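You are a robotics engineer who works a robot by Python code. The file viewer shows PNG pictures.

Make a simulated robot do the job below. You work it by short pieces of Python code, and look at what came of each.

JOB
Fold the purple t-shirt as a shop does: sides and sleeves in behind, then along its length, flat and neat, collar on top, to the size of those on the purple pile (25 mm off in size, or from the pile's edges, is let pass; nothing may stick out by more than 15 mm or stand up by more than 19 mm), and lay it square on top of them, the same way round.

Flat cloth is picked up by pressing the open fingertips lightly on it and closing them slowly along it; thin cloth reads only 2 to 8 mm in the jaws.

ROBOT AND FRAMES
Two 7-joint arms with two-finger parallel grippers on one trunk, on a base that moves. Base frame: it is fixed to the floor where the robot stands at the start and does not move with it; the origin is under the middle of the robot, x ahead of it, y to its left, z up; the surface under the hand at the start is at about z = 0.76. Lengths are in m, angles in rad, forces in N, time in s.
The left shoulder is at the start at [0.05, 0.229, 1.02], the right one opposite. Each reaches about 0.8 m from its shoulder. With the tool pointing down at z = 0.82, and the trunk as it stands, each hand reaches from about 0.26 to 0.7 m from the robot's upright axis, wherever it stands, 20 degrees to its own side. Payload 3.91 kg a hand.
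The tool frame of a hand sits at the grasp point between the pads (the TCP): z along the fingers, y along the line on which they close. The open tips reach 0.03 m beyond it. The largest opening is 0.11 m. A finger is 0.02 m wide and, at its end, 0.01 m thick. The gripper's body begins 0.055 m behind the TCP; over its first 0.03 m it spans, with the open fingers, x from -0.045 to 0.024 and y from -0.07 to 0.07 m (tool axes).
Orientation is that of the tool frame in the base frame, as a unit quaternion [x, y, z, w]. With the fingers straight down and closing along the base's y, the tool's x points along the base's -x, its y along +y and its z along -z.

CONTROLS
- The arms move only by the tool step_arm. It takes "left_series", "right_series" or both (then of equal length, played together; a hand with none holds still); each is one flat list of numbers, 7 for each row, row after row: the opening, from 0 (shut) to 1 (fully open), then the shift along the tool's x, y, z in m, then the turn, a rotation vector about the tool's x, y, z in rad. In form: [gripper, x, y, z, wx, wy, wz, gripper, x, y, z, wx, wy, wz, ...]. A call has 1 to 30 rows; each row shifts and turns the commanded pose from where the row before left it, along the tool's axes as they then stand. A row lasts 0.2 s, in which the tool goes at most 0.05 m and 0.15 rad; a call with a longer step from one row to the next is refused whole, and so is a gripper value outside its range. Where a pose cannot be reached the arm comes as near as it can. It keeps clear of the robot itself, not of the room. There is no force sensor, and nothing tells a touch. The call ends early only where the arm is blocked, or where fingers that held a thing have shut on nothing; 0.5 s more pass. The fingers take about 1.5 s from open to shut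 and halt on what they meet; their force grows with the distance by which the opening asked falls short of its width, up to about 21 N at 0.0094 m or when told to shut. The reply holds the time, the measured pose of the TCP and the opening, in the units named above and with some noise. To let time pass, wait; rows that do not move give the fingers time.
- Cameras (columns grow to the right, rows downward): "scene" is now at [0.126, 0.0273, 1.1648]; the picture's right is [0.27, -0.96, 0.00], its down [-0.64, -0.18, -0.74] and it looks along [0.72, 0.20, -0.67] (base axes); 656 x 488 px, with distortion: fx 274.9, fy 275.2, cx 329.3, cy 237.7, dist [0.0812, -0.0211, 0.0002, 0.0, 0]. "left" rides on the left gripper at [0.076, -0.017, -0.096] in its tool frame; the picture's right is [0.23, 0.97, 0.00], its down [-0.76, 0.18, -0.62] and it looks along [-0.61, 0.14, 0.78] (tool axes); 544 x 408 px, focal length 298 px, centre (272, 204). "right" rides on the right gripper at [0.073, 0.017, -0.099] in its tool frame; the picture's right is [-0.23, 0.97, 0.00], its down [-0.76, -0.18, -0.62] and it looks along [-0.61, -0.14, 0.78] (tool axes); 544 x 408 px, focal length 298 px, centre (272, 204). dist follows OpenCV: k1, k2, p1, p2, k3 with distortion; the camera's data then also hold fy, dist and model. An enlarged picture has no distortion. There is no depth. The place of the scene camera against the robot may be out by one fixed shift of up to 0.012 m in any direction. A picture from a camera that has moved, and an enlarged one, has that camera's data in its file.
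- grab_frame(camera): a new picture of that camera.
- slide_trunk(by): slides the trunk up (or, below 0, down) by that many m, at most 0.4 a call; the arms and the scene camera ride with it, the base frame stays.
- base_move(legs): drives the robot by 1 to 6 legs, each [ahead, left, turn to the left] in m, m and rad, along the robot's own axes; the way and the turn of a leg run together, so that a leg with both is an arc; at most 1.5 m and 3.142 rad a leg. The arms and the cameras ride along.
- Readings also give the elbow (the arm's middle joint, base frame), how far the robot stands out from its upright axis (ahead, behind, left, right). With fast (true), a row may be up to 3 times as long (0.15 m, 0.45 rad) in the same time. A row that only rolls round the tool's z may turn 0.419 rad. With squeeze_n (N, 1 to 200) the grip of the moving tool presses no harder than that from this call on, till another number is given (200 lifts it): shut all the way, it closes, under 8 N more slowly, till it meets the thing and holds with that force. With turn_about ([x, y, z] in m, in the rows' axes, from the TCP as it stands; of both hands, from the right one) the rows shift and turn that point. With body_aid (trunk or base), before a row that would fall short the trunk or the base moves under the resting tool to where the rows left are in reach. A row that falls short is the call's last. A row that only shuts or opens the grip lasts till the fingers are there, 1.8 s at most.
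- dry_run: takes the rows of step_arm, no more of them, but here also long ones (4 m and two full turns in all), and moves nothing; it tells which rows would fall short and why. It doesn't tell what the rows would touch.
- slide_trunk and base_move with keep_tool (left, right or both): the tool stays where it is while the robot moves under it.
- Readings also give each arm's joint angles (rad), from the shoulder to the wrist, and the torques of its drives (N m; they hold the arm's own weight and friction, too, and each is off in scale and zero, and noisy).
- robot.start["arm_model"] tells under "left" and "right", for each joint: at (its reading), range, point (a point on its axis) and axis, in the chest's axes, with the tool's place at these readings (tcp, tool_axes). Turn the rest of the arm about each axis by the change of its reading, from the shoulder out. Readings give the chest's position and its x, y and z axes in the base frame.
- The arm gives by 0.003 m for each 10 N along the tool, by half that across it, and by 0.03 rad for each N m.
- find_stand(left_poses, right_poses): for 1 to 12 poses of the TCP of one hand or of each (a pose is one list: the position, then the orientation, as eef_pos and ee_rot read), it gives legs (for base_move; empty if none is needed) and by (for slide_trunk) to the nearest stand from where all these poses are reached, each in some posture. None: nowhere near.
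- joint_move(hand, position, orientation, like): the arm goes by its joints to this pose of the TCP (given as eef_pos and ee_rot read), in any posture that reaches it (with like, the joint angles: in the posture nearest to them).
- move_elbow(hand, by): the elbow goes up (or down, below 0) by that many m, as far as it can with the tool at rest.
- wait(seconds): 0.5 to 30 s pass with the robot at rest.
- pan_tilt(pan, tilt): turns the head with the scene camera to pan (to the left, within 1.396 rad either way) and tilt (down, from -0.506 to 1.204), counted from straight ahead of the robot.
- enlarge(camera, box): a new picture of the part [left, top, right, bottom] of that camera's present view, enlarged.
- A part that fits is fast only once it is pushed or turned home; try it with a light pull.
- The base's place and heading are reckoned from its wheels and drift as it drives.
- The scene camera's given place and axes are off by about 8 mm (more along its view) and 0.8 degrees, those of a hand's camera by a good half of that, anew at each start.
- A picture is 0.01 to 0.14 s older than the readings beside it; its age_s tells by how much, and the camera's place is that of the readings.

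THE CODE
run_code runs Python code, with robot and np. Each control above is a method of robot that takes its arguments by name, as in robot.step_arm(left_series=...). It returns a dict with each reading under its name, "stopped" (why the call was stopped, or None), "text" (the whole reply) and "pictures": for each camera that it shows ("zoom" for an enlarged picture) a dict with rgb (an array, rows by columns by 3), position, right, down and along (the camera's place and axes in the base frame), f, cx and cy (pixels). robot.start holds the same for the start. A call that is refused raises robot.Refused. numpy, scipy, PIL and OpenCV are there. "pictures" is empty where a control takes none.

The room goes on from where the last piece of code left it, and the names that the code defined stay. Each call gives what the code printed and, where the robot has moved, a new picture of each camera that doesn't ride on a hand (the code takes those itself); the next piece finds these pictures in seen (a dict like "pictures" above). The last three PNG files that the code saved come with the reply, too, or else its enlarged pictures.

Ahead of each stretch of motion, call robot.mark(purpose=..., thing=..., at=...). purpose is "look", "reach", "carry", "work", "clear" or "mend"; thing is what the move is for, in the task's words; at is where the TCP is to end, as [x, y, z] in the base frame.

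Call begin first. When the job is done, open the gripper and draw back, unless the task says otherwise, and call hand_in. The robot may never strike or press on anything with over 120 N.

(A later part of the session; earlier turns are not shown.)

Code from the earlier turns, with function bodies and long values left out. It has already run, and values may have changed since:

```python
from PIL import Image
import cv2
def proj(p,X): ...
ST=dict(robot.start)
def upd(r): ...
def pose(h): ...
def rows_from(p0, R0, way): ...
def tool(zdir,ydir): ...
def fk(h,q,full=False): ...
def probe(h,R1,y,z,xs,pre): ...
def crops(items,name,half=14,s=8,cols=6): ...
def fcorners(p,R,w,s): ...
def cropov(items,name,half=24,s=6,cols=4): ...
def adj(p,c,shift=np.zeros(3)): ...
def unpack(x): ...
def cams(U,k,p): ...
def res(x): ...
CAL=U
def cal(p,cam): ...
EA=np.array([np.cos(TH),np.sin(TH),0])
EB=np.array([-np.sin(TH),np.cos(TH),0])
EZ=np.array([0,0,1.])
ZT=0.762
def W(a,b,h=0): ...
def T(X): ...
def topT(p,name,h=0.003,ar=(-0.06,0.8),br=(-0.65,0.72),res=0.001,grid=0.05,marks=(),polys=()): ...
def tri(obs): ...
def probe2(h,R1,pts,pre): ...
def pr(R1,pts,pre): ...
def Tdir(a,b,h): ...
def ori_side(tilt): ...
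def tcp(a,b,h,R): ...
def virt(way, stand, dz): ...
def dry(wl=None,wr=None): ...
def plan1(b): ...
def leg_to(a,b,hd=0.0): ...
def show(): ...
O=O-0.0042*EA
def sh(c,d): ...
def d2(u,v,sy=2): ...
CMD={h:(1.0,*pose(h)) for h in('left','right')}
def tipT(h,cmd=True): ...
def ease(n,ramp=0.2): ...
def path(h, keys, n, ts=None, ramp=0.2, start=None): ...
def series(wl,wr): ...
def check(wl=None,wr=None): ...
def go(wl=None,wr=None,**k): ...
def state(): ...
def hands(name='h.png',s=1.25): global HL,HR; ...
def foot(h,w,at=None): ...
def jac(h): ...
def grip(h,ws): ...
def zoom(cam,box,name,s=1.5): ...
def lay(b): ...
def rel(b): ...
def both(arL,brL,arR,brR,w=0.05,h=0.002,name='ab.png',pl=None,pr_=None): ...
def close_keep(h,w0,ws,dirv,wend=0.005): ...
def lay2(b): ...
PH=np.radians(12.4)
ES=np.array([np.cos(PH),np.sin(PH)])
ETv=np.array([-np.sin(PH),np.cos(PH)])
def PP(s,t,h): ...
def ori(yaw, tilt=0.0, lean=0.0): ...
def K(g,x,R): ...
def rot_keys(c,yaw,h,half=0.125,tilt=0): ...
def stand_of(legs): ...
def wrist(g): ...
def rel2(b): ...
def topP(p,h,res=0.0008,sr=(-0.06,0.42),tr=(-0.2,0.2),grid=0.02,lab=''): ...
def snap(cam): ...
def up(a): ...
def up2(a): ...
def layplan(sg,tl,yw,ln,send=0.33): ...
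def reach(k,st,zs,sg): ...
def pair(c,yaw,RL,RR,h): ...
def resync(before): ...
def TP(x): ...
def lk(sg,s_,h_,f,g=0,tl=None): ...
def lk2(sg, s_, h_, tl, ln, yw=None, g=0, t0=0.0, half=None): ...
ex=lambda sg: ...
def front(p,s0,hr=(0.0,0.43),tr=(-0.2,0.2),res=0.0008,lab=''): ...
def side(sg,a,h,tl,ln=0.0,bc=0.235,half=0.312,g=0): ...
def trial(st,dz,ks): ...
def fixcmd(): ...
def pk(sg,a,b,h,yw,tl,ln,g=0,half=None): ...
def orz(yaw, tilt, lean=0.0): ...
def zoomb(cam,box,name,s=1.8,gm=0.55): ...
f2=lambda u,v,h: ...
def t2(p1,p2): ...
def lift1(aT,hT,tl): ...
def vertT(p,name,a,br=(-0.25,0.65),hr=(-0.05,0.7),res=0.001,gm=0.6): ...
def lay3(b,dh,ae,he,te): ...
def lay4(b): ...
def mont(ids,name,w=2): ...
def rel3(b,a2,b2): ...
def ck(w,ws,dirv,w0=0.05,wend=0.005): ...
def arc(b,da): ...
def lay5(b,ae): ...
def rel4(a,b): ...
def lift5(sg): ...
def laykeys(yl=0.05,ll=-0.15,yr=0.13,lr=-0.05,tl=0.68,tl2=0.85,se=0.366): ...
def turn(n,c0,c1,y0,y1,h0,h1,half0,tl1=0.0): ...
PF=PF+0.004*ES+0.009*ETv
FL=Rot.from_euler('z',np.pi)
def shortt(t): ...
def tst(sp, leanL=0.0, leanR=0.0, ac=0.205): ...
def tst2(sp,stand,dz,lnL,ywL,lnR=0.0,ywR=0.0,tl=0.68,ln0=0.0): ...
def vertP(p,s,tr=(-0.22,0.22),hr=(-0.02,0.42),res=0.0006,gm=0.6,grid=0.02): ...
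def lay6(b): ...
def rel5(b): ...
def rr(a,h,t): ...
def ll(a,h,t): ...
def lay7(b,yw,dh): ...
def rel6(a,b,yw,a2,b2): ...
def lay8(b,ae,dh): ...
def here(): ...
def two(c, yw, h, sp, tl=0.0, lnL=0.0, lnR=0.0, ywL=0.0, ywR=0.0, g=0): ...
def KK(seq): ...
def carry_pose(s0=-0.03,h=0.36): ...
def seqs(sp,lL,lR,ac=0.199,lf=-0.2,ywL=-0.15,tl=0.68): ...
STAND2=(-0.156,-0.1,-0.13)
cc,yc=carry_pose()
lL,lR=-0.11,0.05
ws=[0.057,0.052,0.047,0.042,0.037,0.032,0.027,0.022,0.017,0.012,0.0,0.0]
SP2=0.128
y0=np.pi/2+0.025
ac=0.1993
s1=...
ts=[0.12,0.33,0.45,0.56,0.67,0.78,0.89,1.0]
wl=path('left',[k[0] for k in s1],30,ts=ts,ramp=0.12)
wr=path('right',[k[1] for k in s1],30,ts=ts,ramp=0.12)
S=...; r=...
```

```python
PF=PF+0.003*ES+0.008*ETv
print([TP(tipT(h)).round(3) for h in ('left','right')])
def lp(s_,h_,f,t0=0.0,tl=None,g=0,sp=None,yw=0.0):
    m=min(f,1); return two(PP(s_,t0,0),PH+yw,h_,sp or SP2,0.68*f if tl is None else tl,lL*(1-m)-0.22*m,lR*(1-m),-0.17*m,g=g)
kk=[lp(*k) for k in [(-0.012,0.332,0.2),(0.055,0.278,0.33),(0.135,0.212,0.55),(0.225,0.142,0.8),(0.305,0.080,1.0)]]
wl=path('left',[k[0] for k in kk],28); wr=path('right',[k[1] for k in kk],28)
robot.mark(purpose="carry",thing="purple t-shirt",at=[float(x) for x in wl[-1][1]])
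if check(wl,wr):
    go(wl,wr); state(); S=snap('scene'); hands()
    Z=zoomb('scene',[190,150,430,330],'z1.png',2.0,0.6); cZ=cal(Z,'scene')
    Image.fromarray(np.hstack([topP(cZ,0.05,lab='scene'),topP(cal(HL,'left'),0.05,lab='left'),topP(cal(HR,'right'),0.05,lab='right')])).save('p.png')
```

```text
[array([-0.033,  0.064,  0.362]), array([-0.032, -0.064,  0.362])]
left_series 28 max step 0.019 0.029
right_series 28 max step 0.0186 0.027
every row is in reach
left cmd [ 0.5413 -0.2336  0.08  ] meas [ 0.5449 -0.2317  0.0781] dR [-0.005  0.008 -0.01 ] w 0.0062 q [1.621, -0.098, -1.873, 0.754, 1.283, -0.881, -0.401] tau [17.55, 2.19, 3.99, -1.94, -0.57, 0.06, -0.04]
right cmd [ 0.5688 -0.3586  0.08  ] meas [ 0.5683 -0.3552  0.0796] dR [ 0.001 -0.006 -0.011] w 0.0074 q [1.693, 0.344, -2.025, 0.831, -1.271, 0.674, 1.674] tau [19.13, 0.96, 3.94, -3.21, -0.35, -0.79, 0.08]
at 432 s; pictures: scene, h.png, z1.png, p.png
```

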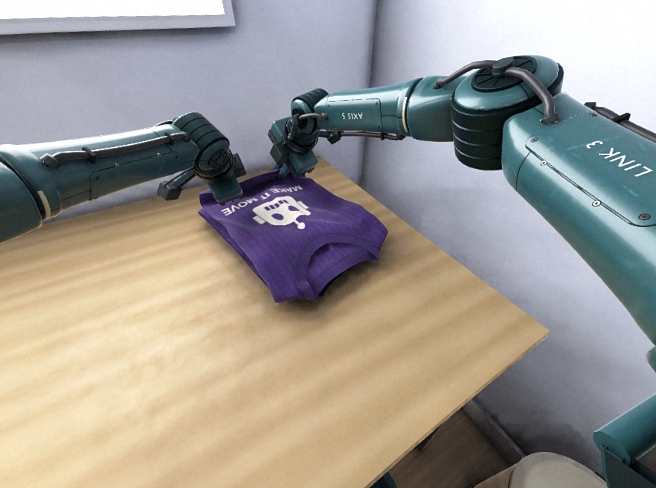

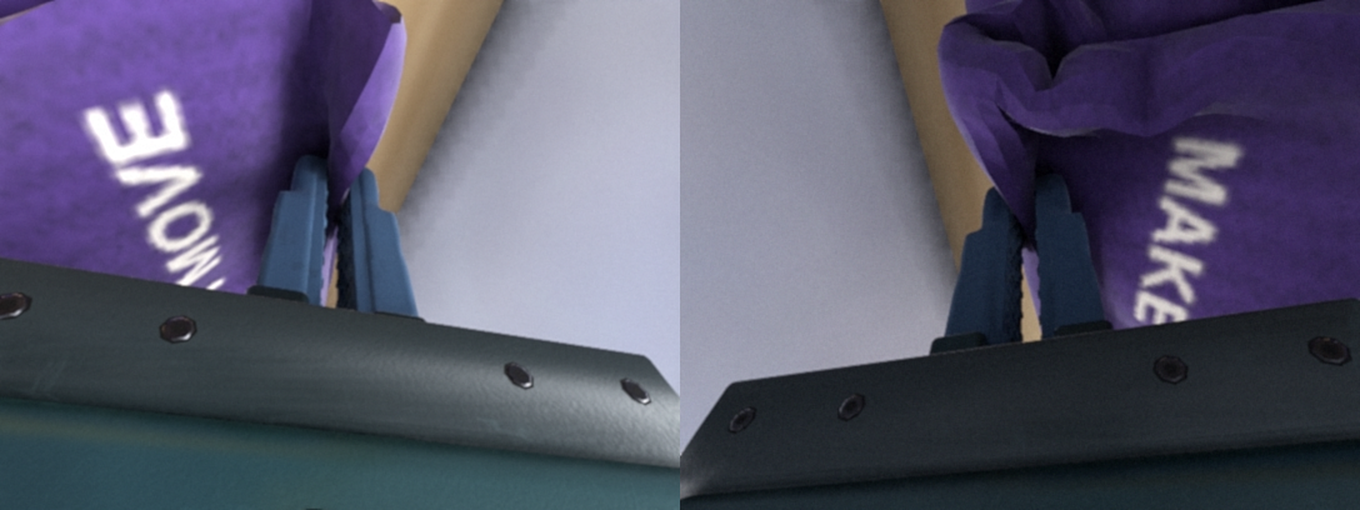

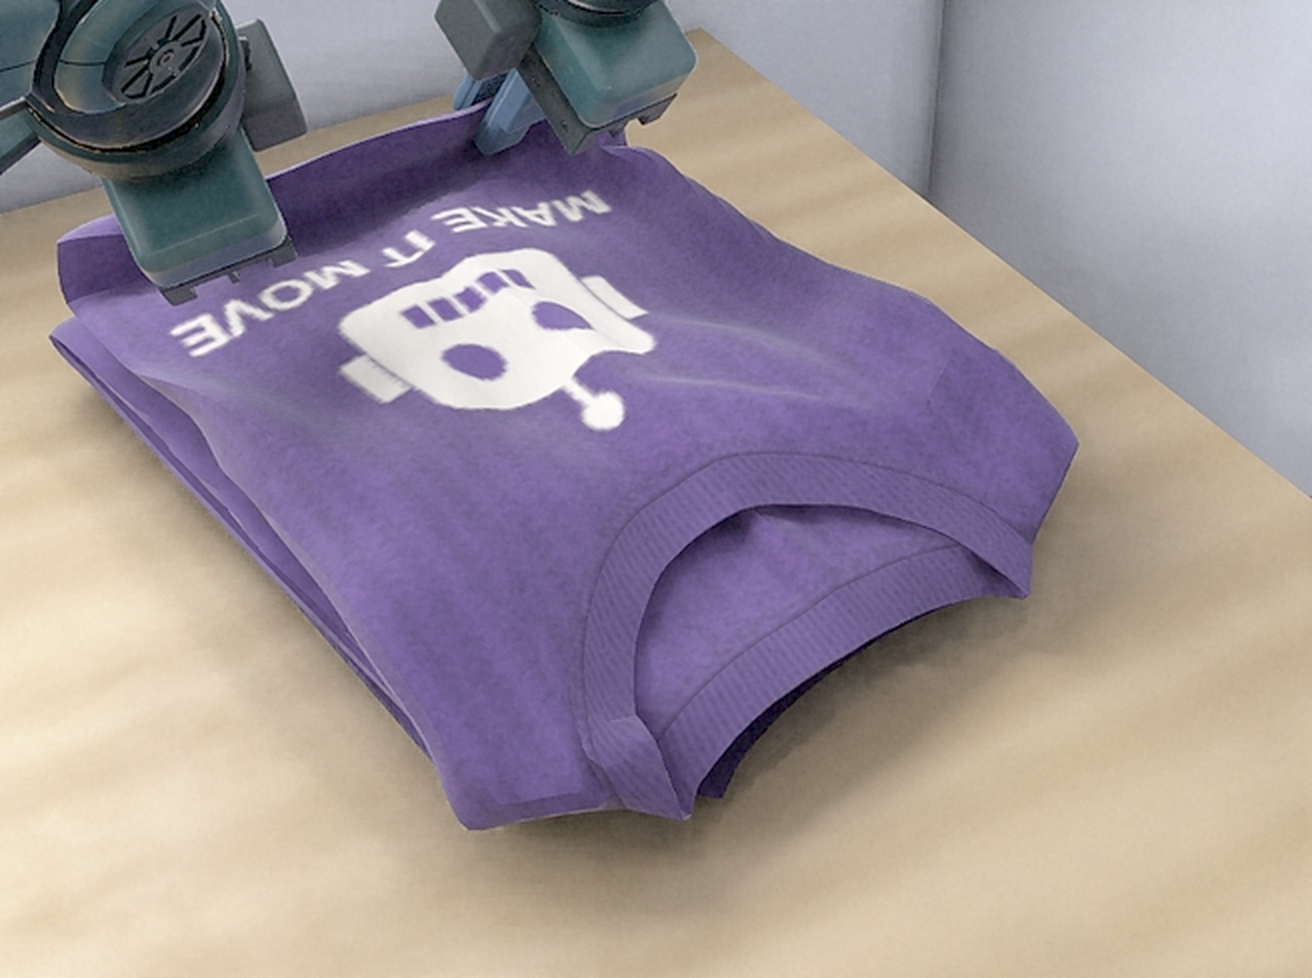

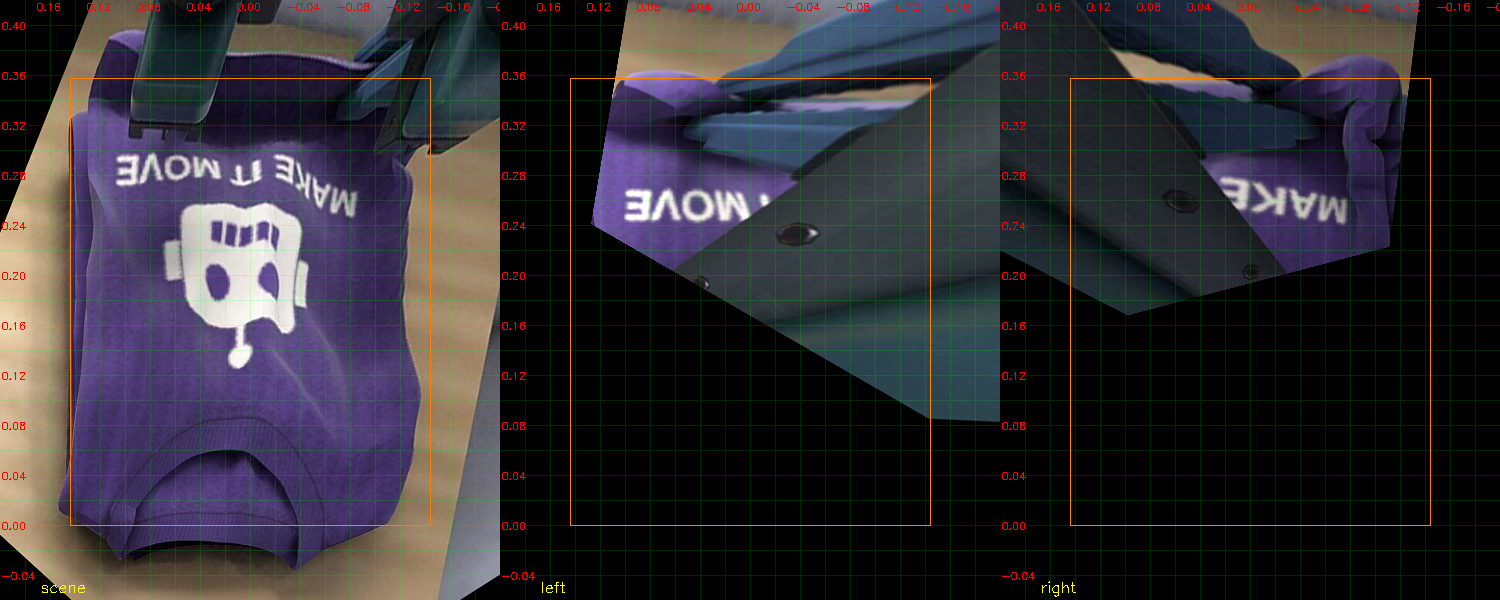

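```python
kk=[lp(0.327,0.064,1.0,t0=-0.003),lp(0.336,0.068,1.03,t0=-0.003,g=0.026),lp(0.350,0.074,1.1,t0=-0.003,g=0.046),lp(0.367,0.08,1.2,t0=-0.003,g=0.052),lp(0.36,0.12,1.1,t0=-0.003,g=0.055)]
kl=[k[0] for k in kk]+[(0.06,PP(0.25,0.125,0.19),ori(PH-0.1,0.45,-0.1))]; kr=[k[1] for k in kk]+[(0.06,PP(0.25,-0.125,0.19),ori(PH,0.45,0.0)*FL)]
ts=[0.2,0.33,0.46,0.58,0.72,1.0]
wl=path('left',kl,24,ts=ts,ramp=0.08); wr=path('right',kr,24,ts=ts,ramp=0.08)
robot.mark(purpose="clear",thing="purple t-shirt",at=[float(x) for x in wl[-1][1]])
if check(wl,wr):
    go(wl,wr); state(); S=snap('scene'); hands()
    Z=zoomb('scene',[180,145,410,320],'z1.png',2.0,0.6); cZ=cal(Z,'scene')
    Image.fromarray(np.hstack([topP(cZ,0.055,lab='scene'),topP(cal(HL,'left'),0.055,lab='left'),topP(cal(HR,'right'),0.055,lab='right')])).save('p.png')
```

```text
left_series 24 max step 0.0284 0.054
right_series 24 max step 0.028 0.047
left hand would fall short: row 18 (row 18: the arm is stretched; short by 0.015 m and 0.052 rad; another posture of the arm reaches the last pose; with body_aid the robot looks for a place from which the rows are in reach)
right hand would fall short: row 13, 18 (row 13: the arm is stretched; short by 0.007 m and 0.017 rad; another posture of the arm reaches the last pose; with body_aid the robot looks for a place from which the rows are in reach)
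at 432 s; pictures: scene
```

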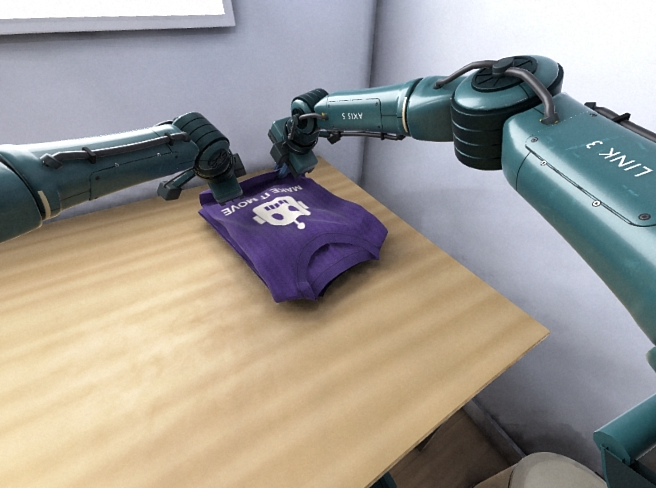

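```python
kk=[lp(0.327,0.064,1.0,t0=-0.003),lp(0.335,0.069,1.06,t0=-0.003,g=0.026),lp(0.348,0.076,1.17,t0=-0.003,g=0.046),lp(0.360,0.083,1.27,t0=-0.003,g=0.05),lp(0.345,0.122,1.25,t0=-0.003,g=0.055)]
kl=[k[0] for k in kk]+[(0.06,PP(0.25,0.125,0.19),ori(PH-0.1,0.5,-0.1))]; kr=[k[1] for k in kk]+[(0.06,PP(0.25,-0.125,0.19),ori(PH,0.5,0.0)*FL)]
wl=path('left',kl,24,ts=ts,ramp=0.08); wr=path('right',kr,24,ts=ts,ramp=0.08)
if check(wl,wr):
    go(wl,wr); state(); S=snap('scene'); hands()
    Z=zoomb('scene',[180,145,410,320],'z1.png',2.0,0.6); cZ=cal(Z,'scene')
    Image.fromarray(np.hstack([topP(cZ,0.055,lab='scene'),topP(cal(HL,'left'),0.055,lab='left'),topP(cal(HR,'right'),0.055,lab='right')])).save('p.png')
```

```text
left_series 24 max step 0.0244 0.061
right_series 24 max step 0.0241 0.055
every row is in reach
left cmd [ 0.4745 -0.1858  0.19  ] meas [ 0.4763 -0.1845  0.1891] dR [-0.009  0.009 -0.004] w 0.0608 q [1.888, 0.037, -1.785, 1.037, 1.497, -1.304, -0.321] tau [15.81, 1.72, 5.34, -2.18, -0.34, 0.17, -0.07]
right cmd [ 0.5282 -0.43    0.19  ] meas [ 0.5282 -0.4276  0.1894] dR [ 0.003 -0.004 -0.006] w 0.058 q [1.874, 0.424, -1.946, 0.73, -1.157, 1.115, 1.473] tau [18.96, -0.3, 3.85, -2.03, -0.04, -0.56, 0.02]
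at 438 s; pictures: scene, h.png, z1.png, p.png
```

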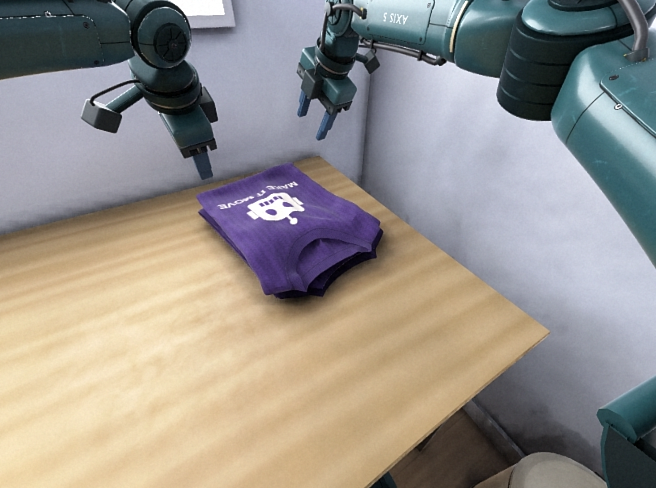

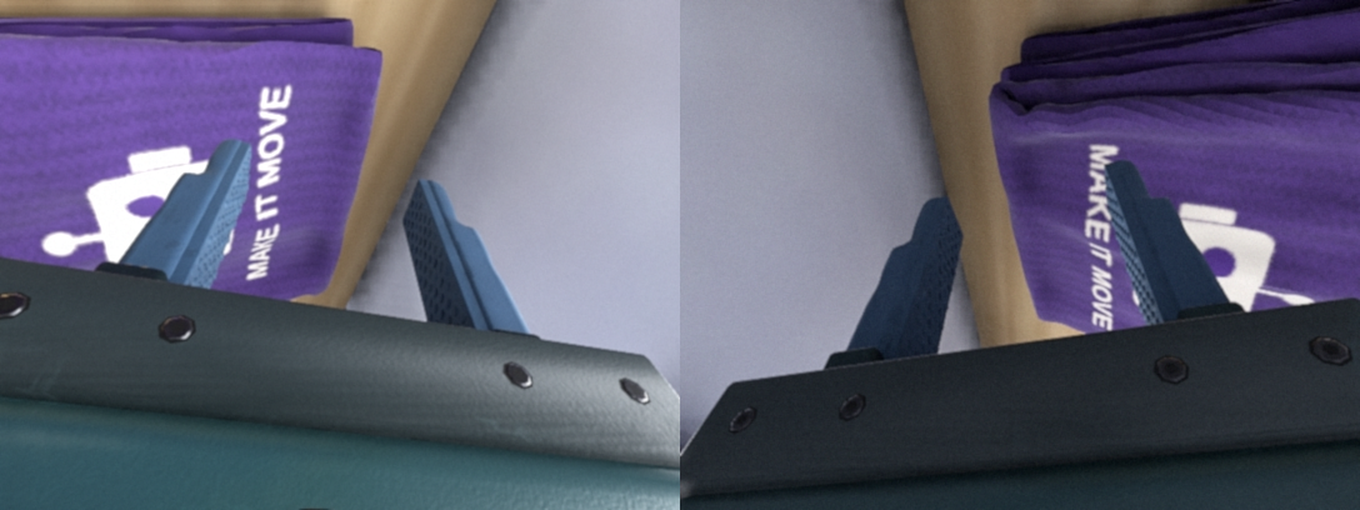

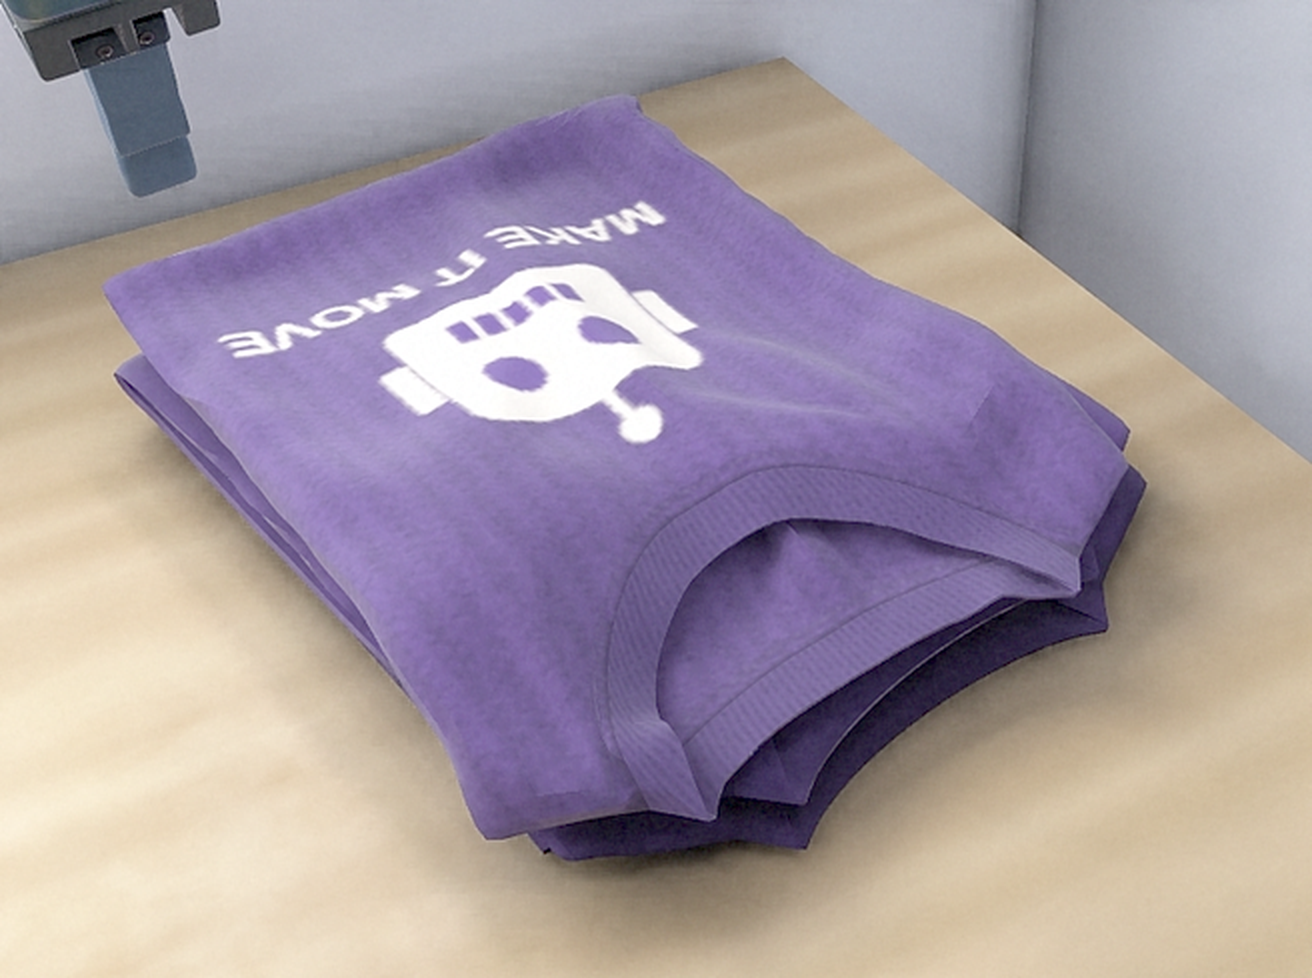

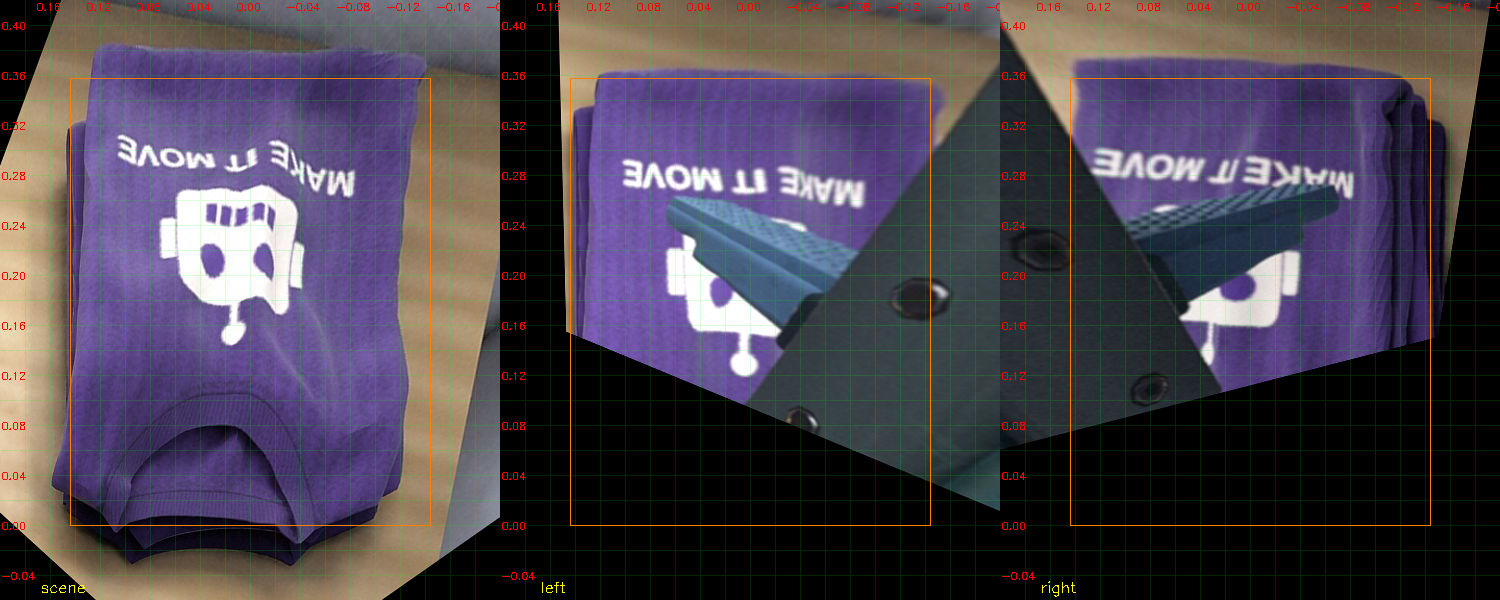

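```python
ZL=zoomb('left',[0,0,340,255],'z2.png',2.4,0.7); ZR=zoomb('right',[224,0,544,270],'z3.png',2.4,0.55)
ZS=zoomb('scene',[190,155,330,260],'z1.png',2.0,0.6)
print(ZL['rgb'].shape,ZR['rgb'].shape,ZS['rgb'].shape)
for z,c in((ZL,'left'),(ZR,'right'),(ZS,'scene')): print(c,TP(T(cal(z,c)['position'])).round(3))
print(CAL)
```

```text
(408, 544, 3) (408, 544, 3) (489, 656, 3)
left [0.19  0.21  0.288]
right [ 0.178 -0.196  0.293]
scene [-0.232  0.263  0.413]
{'S': array([-0.00128274, -0.00215233,  0.02308133, -0.00814321, -0.00535382,
       -0.00170568]), 'L': array([ 0.00248581,  0.00853473,  0.00556874, -0.00595968,  0.00327569,
        0.00429666]), 'R': array([-0.00256792, -0.00030498,  0.00235326,  0.00034353, -0.00711689,
       -0.00766152]), 'sh': array([-0.00125189,  0.00309997, -0.00050509]), 'zt': np.float64(0.7617618656760508), 'fw': np.float64(0.009249122211707213), 'fz': np.float64(0.029183122243192344), 'fy': np.float64(0.05586661402406827), 'dl': array([0.00234007, 0.00044092, 0.00046455]), 'dr': array([-0.00220097, -0.00078537, -0.0006042 ]), 'pts': array([[ 0.7685461 , -0.02093467],
       [ 0.49764951,  0.07427577],
       [ 0.86337116, -0.16083439],
       [ 0.71159384, -0.18403526],
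       [ 0.9247411 ,  0.56498132],
       [ 0.43574451,  0.48513693],
       [ 0.57137741, -0.14494763],
       [ 1.04119014,  0.1780464 ],
       [ 1.14467005,  0.06113518],
       [ 0.45004545,  0.08723471],
       [ 1.06063646,  0.60438922],
       [ 1.24242668, -0.5636169 ],
       [ 0.32453228,  0.49017321],
       [ 0.50208154, -0.67279244]])}
at 438 s; pictures: z2.png, z3.png, z1.png
```

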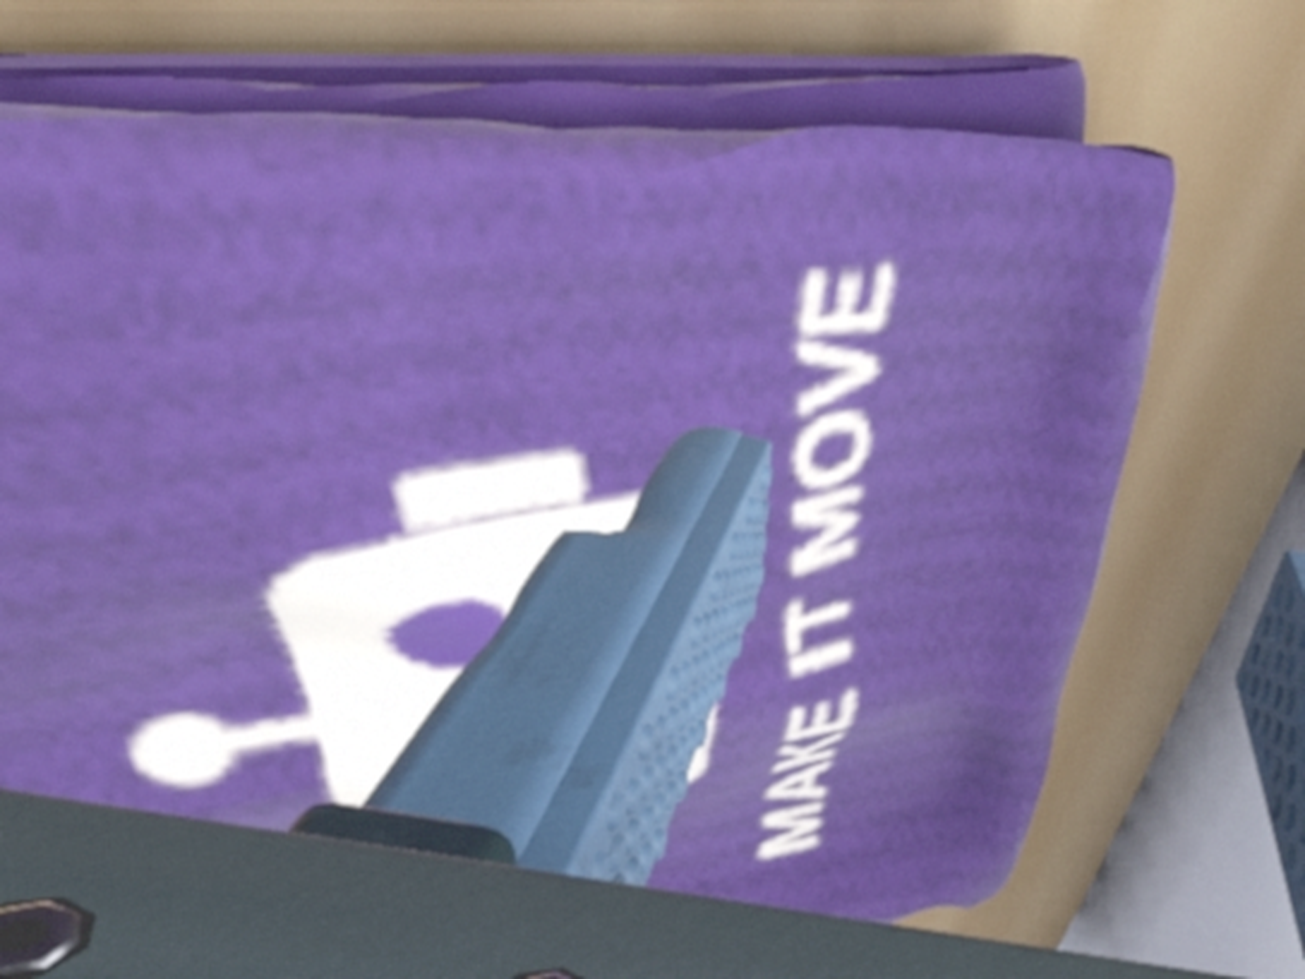

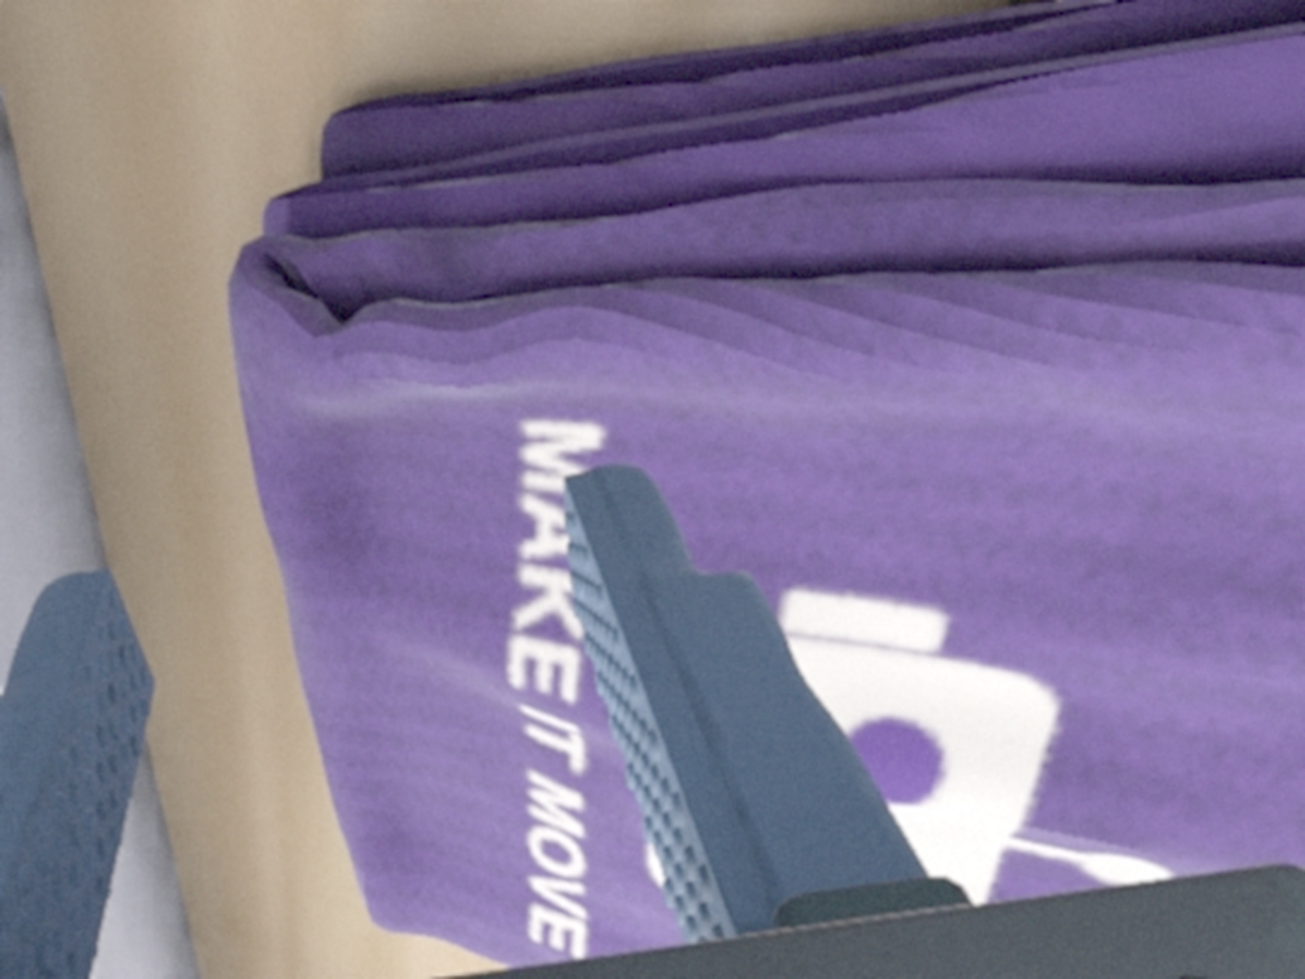

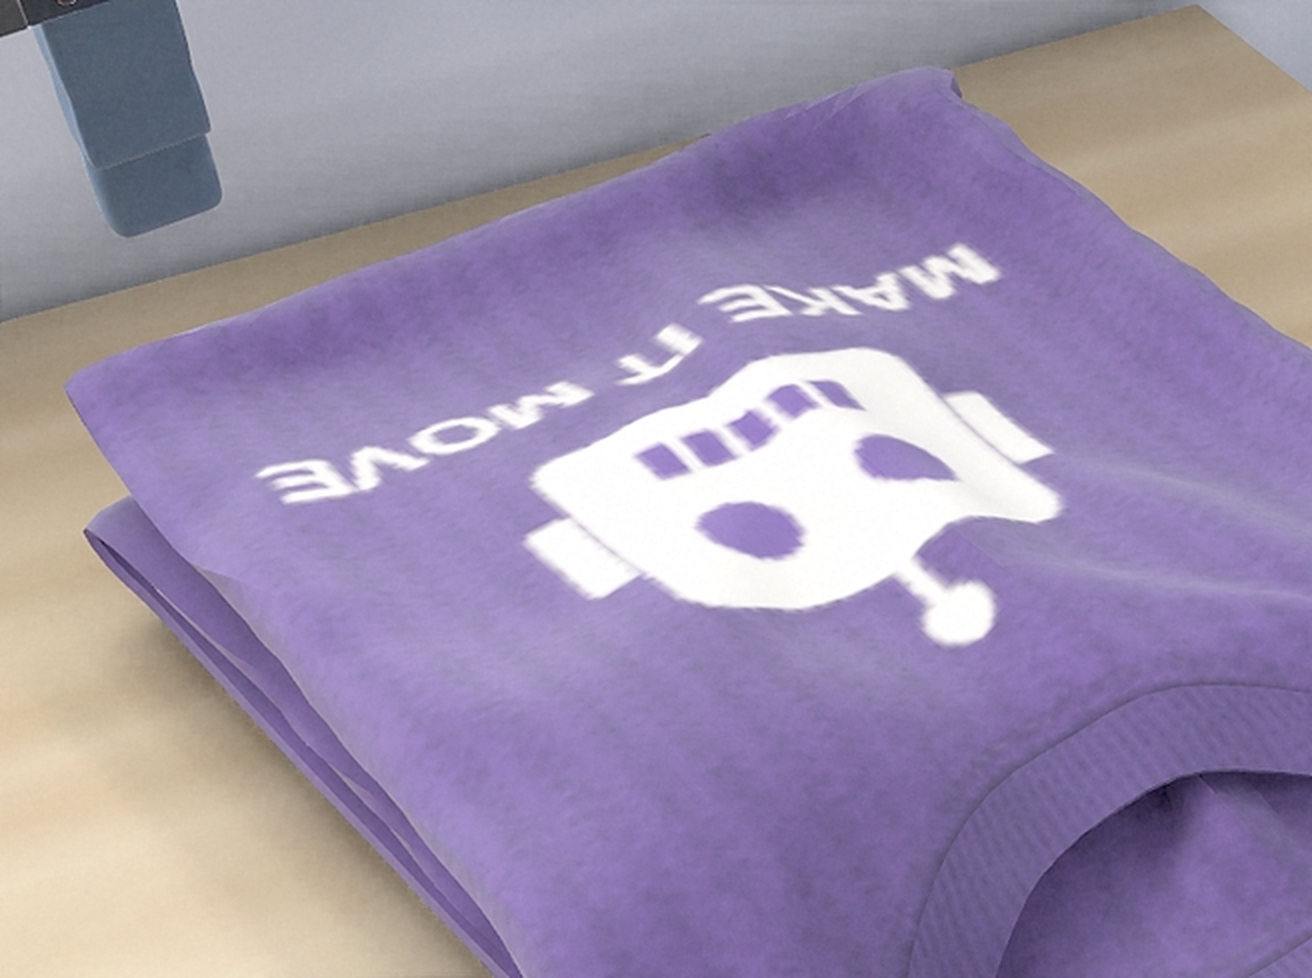

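```python
from scipy.optimize import least_squares
C0={'L':cal(ZL,'left'),'S':cal(ZS,'scene'),'R':cal(ZR,'right')}; sc={'L':2.4,'S':2.0,'R':2.4}
P={'Eb':dict(L=(892,263),S=(256,470),R=(528,942)),'Et':dict(L=(806,268),S=(283,506),R=(585,958)),'Mb':dict(L=(815,848),S=(964,244),R=(524,421)),'Mt':dict(L=(757,858),S=(1001,272),R=(600,426)),
'E1b':dict(L=(858,690),S=(698,297),R=(508,680)),'E1t':dict(L=(791,709),S=(738,323),R=(573,703)),'O':dict(L=(832,446),S=(462,435),R=(555,862)),'ball':dict(L=(180,750),S=(958,611)),
'earLf':dict(L=(578,450),S=(524,542)),'earLn':dict(L=(395,476),S=(590,598)),'eyeL':dict(L=(450,634),S=(751,529)),'earRf':dict(S=(980,392),R=(788,591)),'earRn':dict(S=(1054,450),R=(947,612)),'eyeR':dict(S=(903,459),R=(897,760)),'faceR':dict(S=(1060,512),R=(1056,695)),
'cornL':dict(L=(1172,160),S=(65,386),R=(375,922)),'cornR':dict(L=(1000,890),S=(950,72),R=(240,260)),'pileL':dict(L=(1080,62),S=(85,530))}
def bundle(C0,sc,P,soft=()):
    names=list(P); cams=list(C0)
    X0=np.array([tri([(C0[c],(np.array(uv)+0.5)/sc[c]-0.5) for c,uv in P[n].items()])[0] for n in names])
    def f(x):
        C={c:adj(C0[c],x[6*i:6*i+6]) for i,c in enumerate(cams)}; X=x[6*len(cams):].reshape(-1,3); r=[]
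        for n,Xn in zip(names,X):
            for c,uv in P[n].items(): r+=list((proj(C[c],Xn)-((np.array(uv)+0.5)/sc[c]-0.5))/(8 if n in soft else 1.5))
        for i in range(len(cams)): r+=list(x[6*i:6*i+3]/0.003)+list(x[6*i+3:6*i+6]/0.008)
        return np.array(r)
    s=least_squares(f,np.r_[np.zeros(6*len(cams)),X0.ravel()],x_scale=0.01); x=s.x
    C={c:adj(C0[c],x[6*i:6*i+6]) for i,c in enumerate(cams)}; X=x[6*len(cams):].reshape(-1,3)
    print('rms',np.sqrt(np.mean(s.fun**2)).round(2),x[:6*len(cams)].reshape(-1,6).round(4))
    for n,Xn in zip(names,X): print(n,TP(T(Xn)).round(4))
    return C,{c:x[6*i:6*i+6] for i,c in enumerate(cams)}
CB,XB=bundle(C0,sc,P,soft=('cornL','cornR','pileL'))
```

```text
rms 0.51 [[ 0.0027 -0.0005  0.0004  0.0001  0.002   0.0064]
 [ 0.0022  0.0001  0.0002  0.003   0.003  -0.0035]
 [ 0.0016  0.0009  0.0004  0.0008  0.0055  0.0045]]
Eb [0.291  0.1075 0.068 ]
Et [0.2718 0.1091 0.0691]
Mb [ 0.2754 -0.0837  0.0604]
Mt [ 0.257  -0.0822  0.0599]
E1b [ 0.2856 -0.0094  0.0691]
E1t [ 0.2651 -0.0078  0.072 ]
O [0.2785 0.0638 0.0645]
ball [0.1363 0.0208 0.0713]
earLf [0.223  0.076  0.0697]
earLn [0.1896 0.0783 0.0742]
eyeL [0.1907 0.0374 0.0716]
earRf [ 0.2137 -0.0424  0.0616]
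earRn [ 0.181  -0.0401  0.062 ]
eyeR [ 0.1871 -0.0029  0.0728]
faceR [ 0.1576 -0.0231  0.0648]
cornL [0.358  0.1248 0.0658]
cornR [ 0.3408 -0.1284  0.0698]
pileL [0.3513 0.1339 0.0314]
at 438 s; pictures: none, as the robot has not moved
```

```python
def PX(s,t,h):
    ab=PF+(np.asarray(s)[...,None]-0.358)*ES+np.asarray(t)[...,None]*ETv
    return O+ab[...,:1]*EA+ab[...,1:]*EB+(ZT+np.asarray(h)[...,None])*EZ
def sweep(views,sr=(-0.03,0.39),tr=(-0.18,0.18),hs=np.arange(0.02,0.1,0.001),res=0.001,win=9,hp=4):
    Ss=np.arange(sr[1],sr[0],-res); Ts=np.arange(tr[1],tr[0],-res); A,B=np.meshgrid(Ss,Ts,indexing='ij'); out=[]
    pre=[]
    for v in views:
        im=v['rgb'].astype(np.float32); g=np.log(im.sum(2)+30)
        r_,g_,b_=im[...,0],im[...,1],im[...,2]; m=(((r_>g_*1.08)&(b_>g_*1.25))|((im.min(2)>190)&(b_>=g_-4))).astype(np.float32)
        pre.append((g,cv2.erode(cv2.morphologyEx(m,cv2.MORPH_CLOSE,np.ones((5,5))),np.ones((3,3)))))
    G=lambda x,s:cv2.GaussianBlur(x,(0,0),s)
    for h in hs:
        X=PX(A,B,np.full_like(A,h)); I=[];M=[]
        for v,(g,m) in zip(views,pre):
            uv=proj(v,X).astype(np.float32); w=cv2.remap(g,uv[...,0],uv[...,1],cv2.INTER_LINEAR); k=cv2.remap(m,uv[...,0],uv[...,1],cv2.INTER_NEAREST)
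            w=(G(w*k,0.9)/(G(k,0.9)+1e-6)-G(w*k,hp)/(G(k,hp)+1e-6))*k; w=np.tanh(w/0.03); I.append(w); M.append(k)
        num=np.zeros_like(A,np.float32); den=np.zeros_like(num)
        for i in range(len(I)):
            for j in range(i+1,len(I)):
                k=M[i]*M[j]; wk=G(k,win); n=G(I[i]*I[j]*k,win)/np.sqrt(G(I[i]**2*k,win)*G(I[j]**2*k,win)+1e-8); num+=n*wk*k; den+=wk*k
        out.append(num/(den+0.15))
    out=np.array(out); return hs[out.argmax(0)],out.max(0),Ss,Ts
def hmap(Hm,Q,Ss,Ts,name,lo=0.03,hi=0.09,q=0.18):
    im=cv2.applyColorMap(np.clip((Hm-lo)/(hi-lo)*255,0,255).astype(np.uint8),cv2.COLORMAP_TURBO)[...,::-1].copy(); im[Q<q]=0
    im=cv2.resize(im,None,fx=2.2,fy=2.2,interpolation=cv2.INTER_NEAREST)
    for i in range(10,len(Ss),20):
        for j in range(10,len(Ts),20):
            if Q[i,j]>=q: cv2.putText(im,f'{Hm[i,j]*1000:.0f}',(int(j*2.2)-9,int(i*2.2)+4),0,0.42,(255,255,255),1)
    for i in range(10,len(Ss),40): cv2.putText(im,f'{Ss[i]:.2f}',(0,int(i*2.2)+4),0,0.4,(255,255,0),1)
    for j in range(20,len(Ts),40): cv2.putText(im,f'{Ts[j]:.2f}',(int(j*2.2)-15,10),0,0.4,(255,255,0),1)
    Image.fromarray(im).save(name)
vS=adj(cZ,XB['S']); vL=adj(cal(HL,'left'),XB['L']); vR=adj(cal(HR,'right'),XB['R'])
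Hm,Q,Ss,Ts=sweep([vS,vL,vR]); hmap(Hm,Q,Ss,Ts,'p.png')
```

```text
at 438 s; pictures: p.png
```

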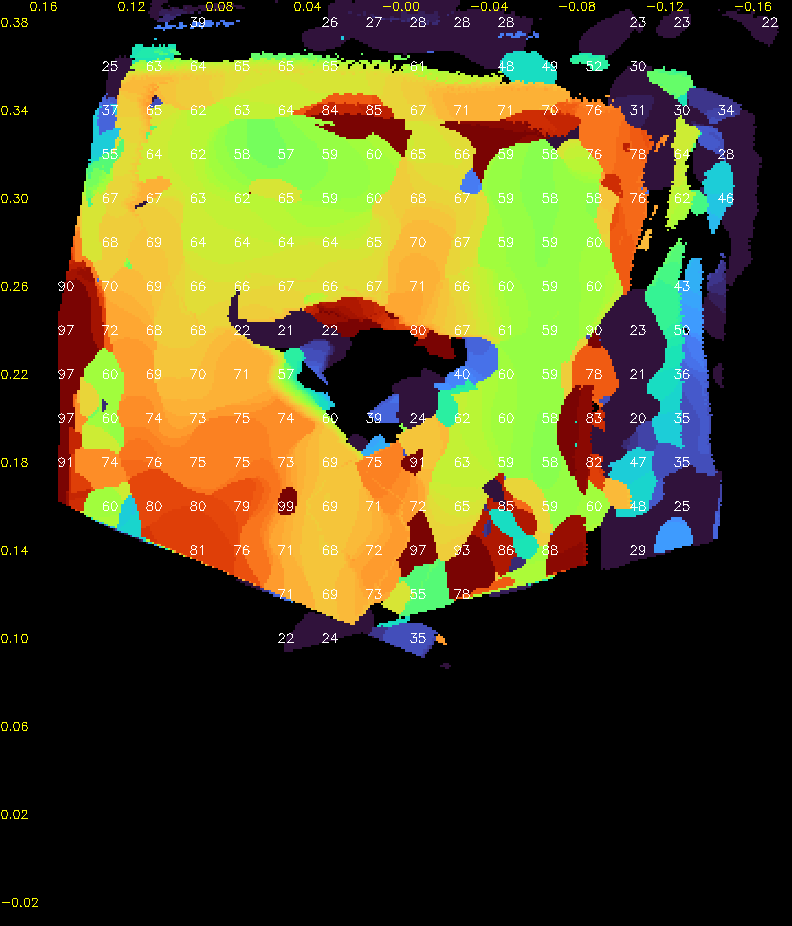

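```python
wl=path('left',[(0.07,PP(0.2,0.22,0.12),ori(PH-0.05,0.3,-0.4)),(0.08,PP(0.165,0.235,0.03),ori(PH,0.12,-0.65))],14)
wr=path('right',[(0.05,PP(0.10,-0.125,0.15),ori(PH,0.2,0.0)*FL)],14)
robot.mark(purpose="look",thing="purple t-shirt",at=[float(x) for x in wl[-1][1]])
if check(wl,wr):
    go(wl,wr); state(); S=snap('scene'); hands()
    print(TP(T(cal(HL,'left')['position'])).round(3),TP(T(cal(HR,'right')['position'])).round(3))
    im=(255*(HL['rgb'][::-1,::-1]/255.)**0.7).astype(np.uint8); Image.fromarray(im).resize((1360,1020),Image.LANCZOS).save('z2.png')
    im=(255*(HR['rgb'][::-1,::-1]/255.)**0.55).astype(np.uint8); Image.fromarray(im).resize((1360,1020),Image.LANCZOS).save('z3.png')
```

```text
left_series 14 max step 0.0225 0.057
right_series 14 max step 0.0122 0.025
every row is in reach
left cmd [ 0.3678 -0.0966  0.03  ] meas [ 0.3697 -0.0963  0.0287] dR [-0.008  0.006 -0.003] w 0.0809 q [1.525, 0.744, -1.758, 1.766, 1.515, -0.709, -0.239] tau [13.56, 0.62, 7.19, 0.51, 0.11, 0.58, -0.03]
right cmd [ 0.3817 -0.4622  0.15  ] meas [ 0.3822 -0.4598  0.1493] dR [ 0.003  0.001 -0.01 ] w 0.0521 q [2.068, 0.749, -2.119, 1.337, -1.206, 1.276, 1.695] tau [15.45, -2.98, 6.01, -2.43, -0.09, -0.27, 0.08]
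[0.146 0.364 0.088] [ 0.062 -0.195  0.271]
at 442 s; pictures: scene, h.png, z2.png, z3.png
```

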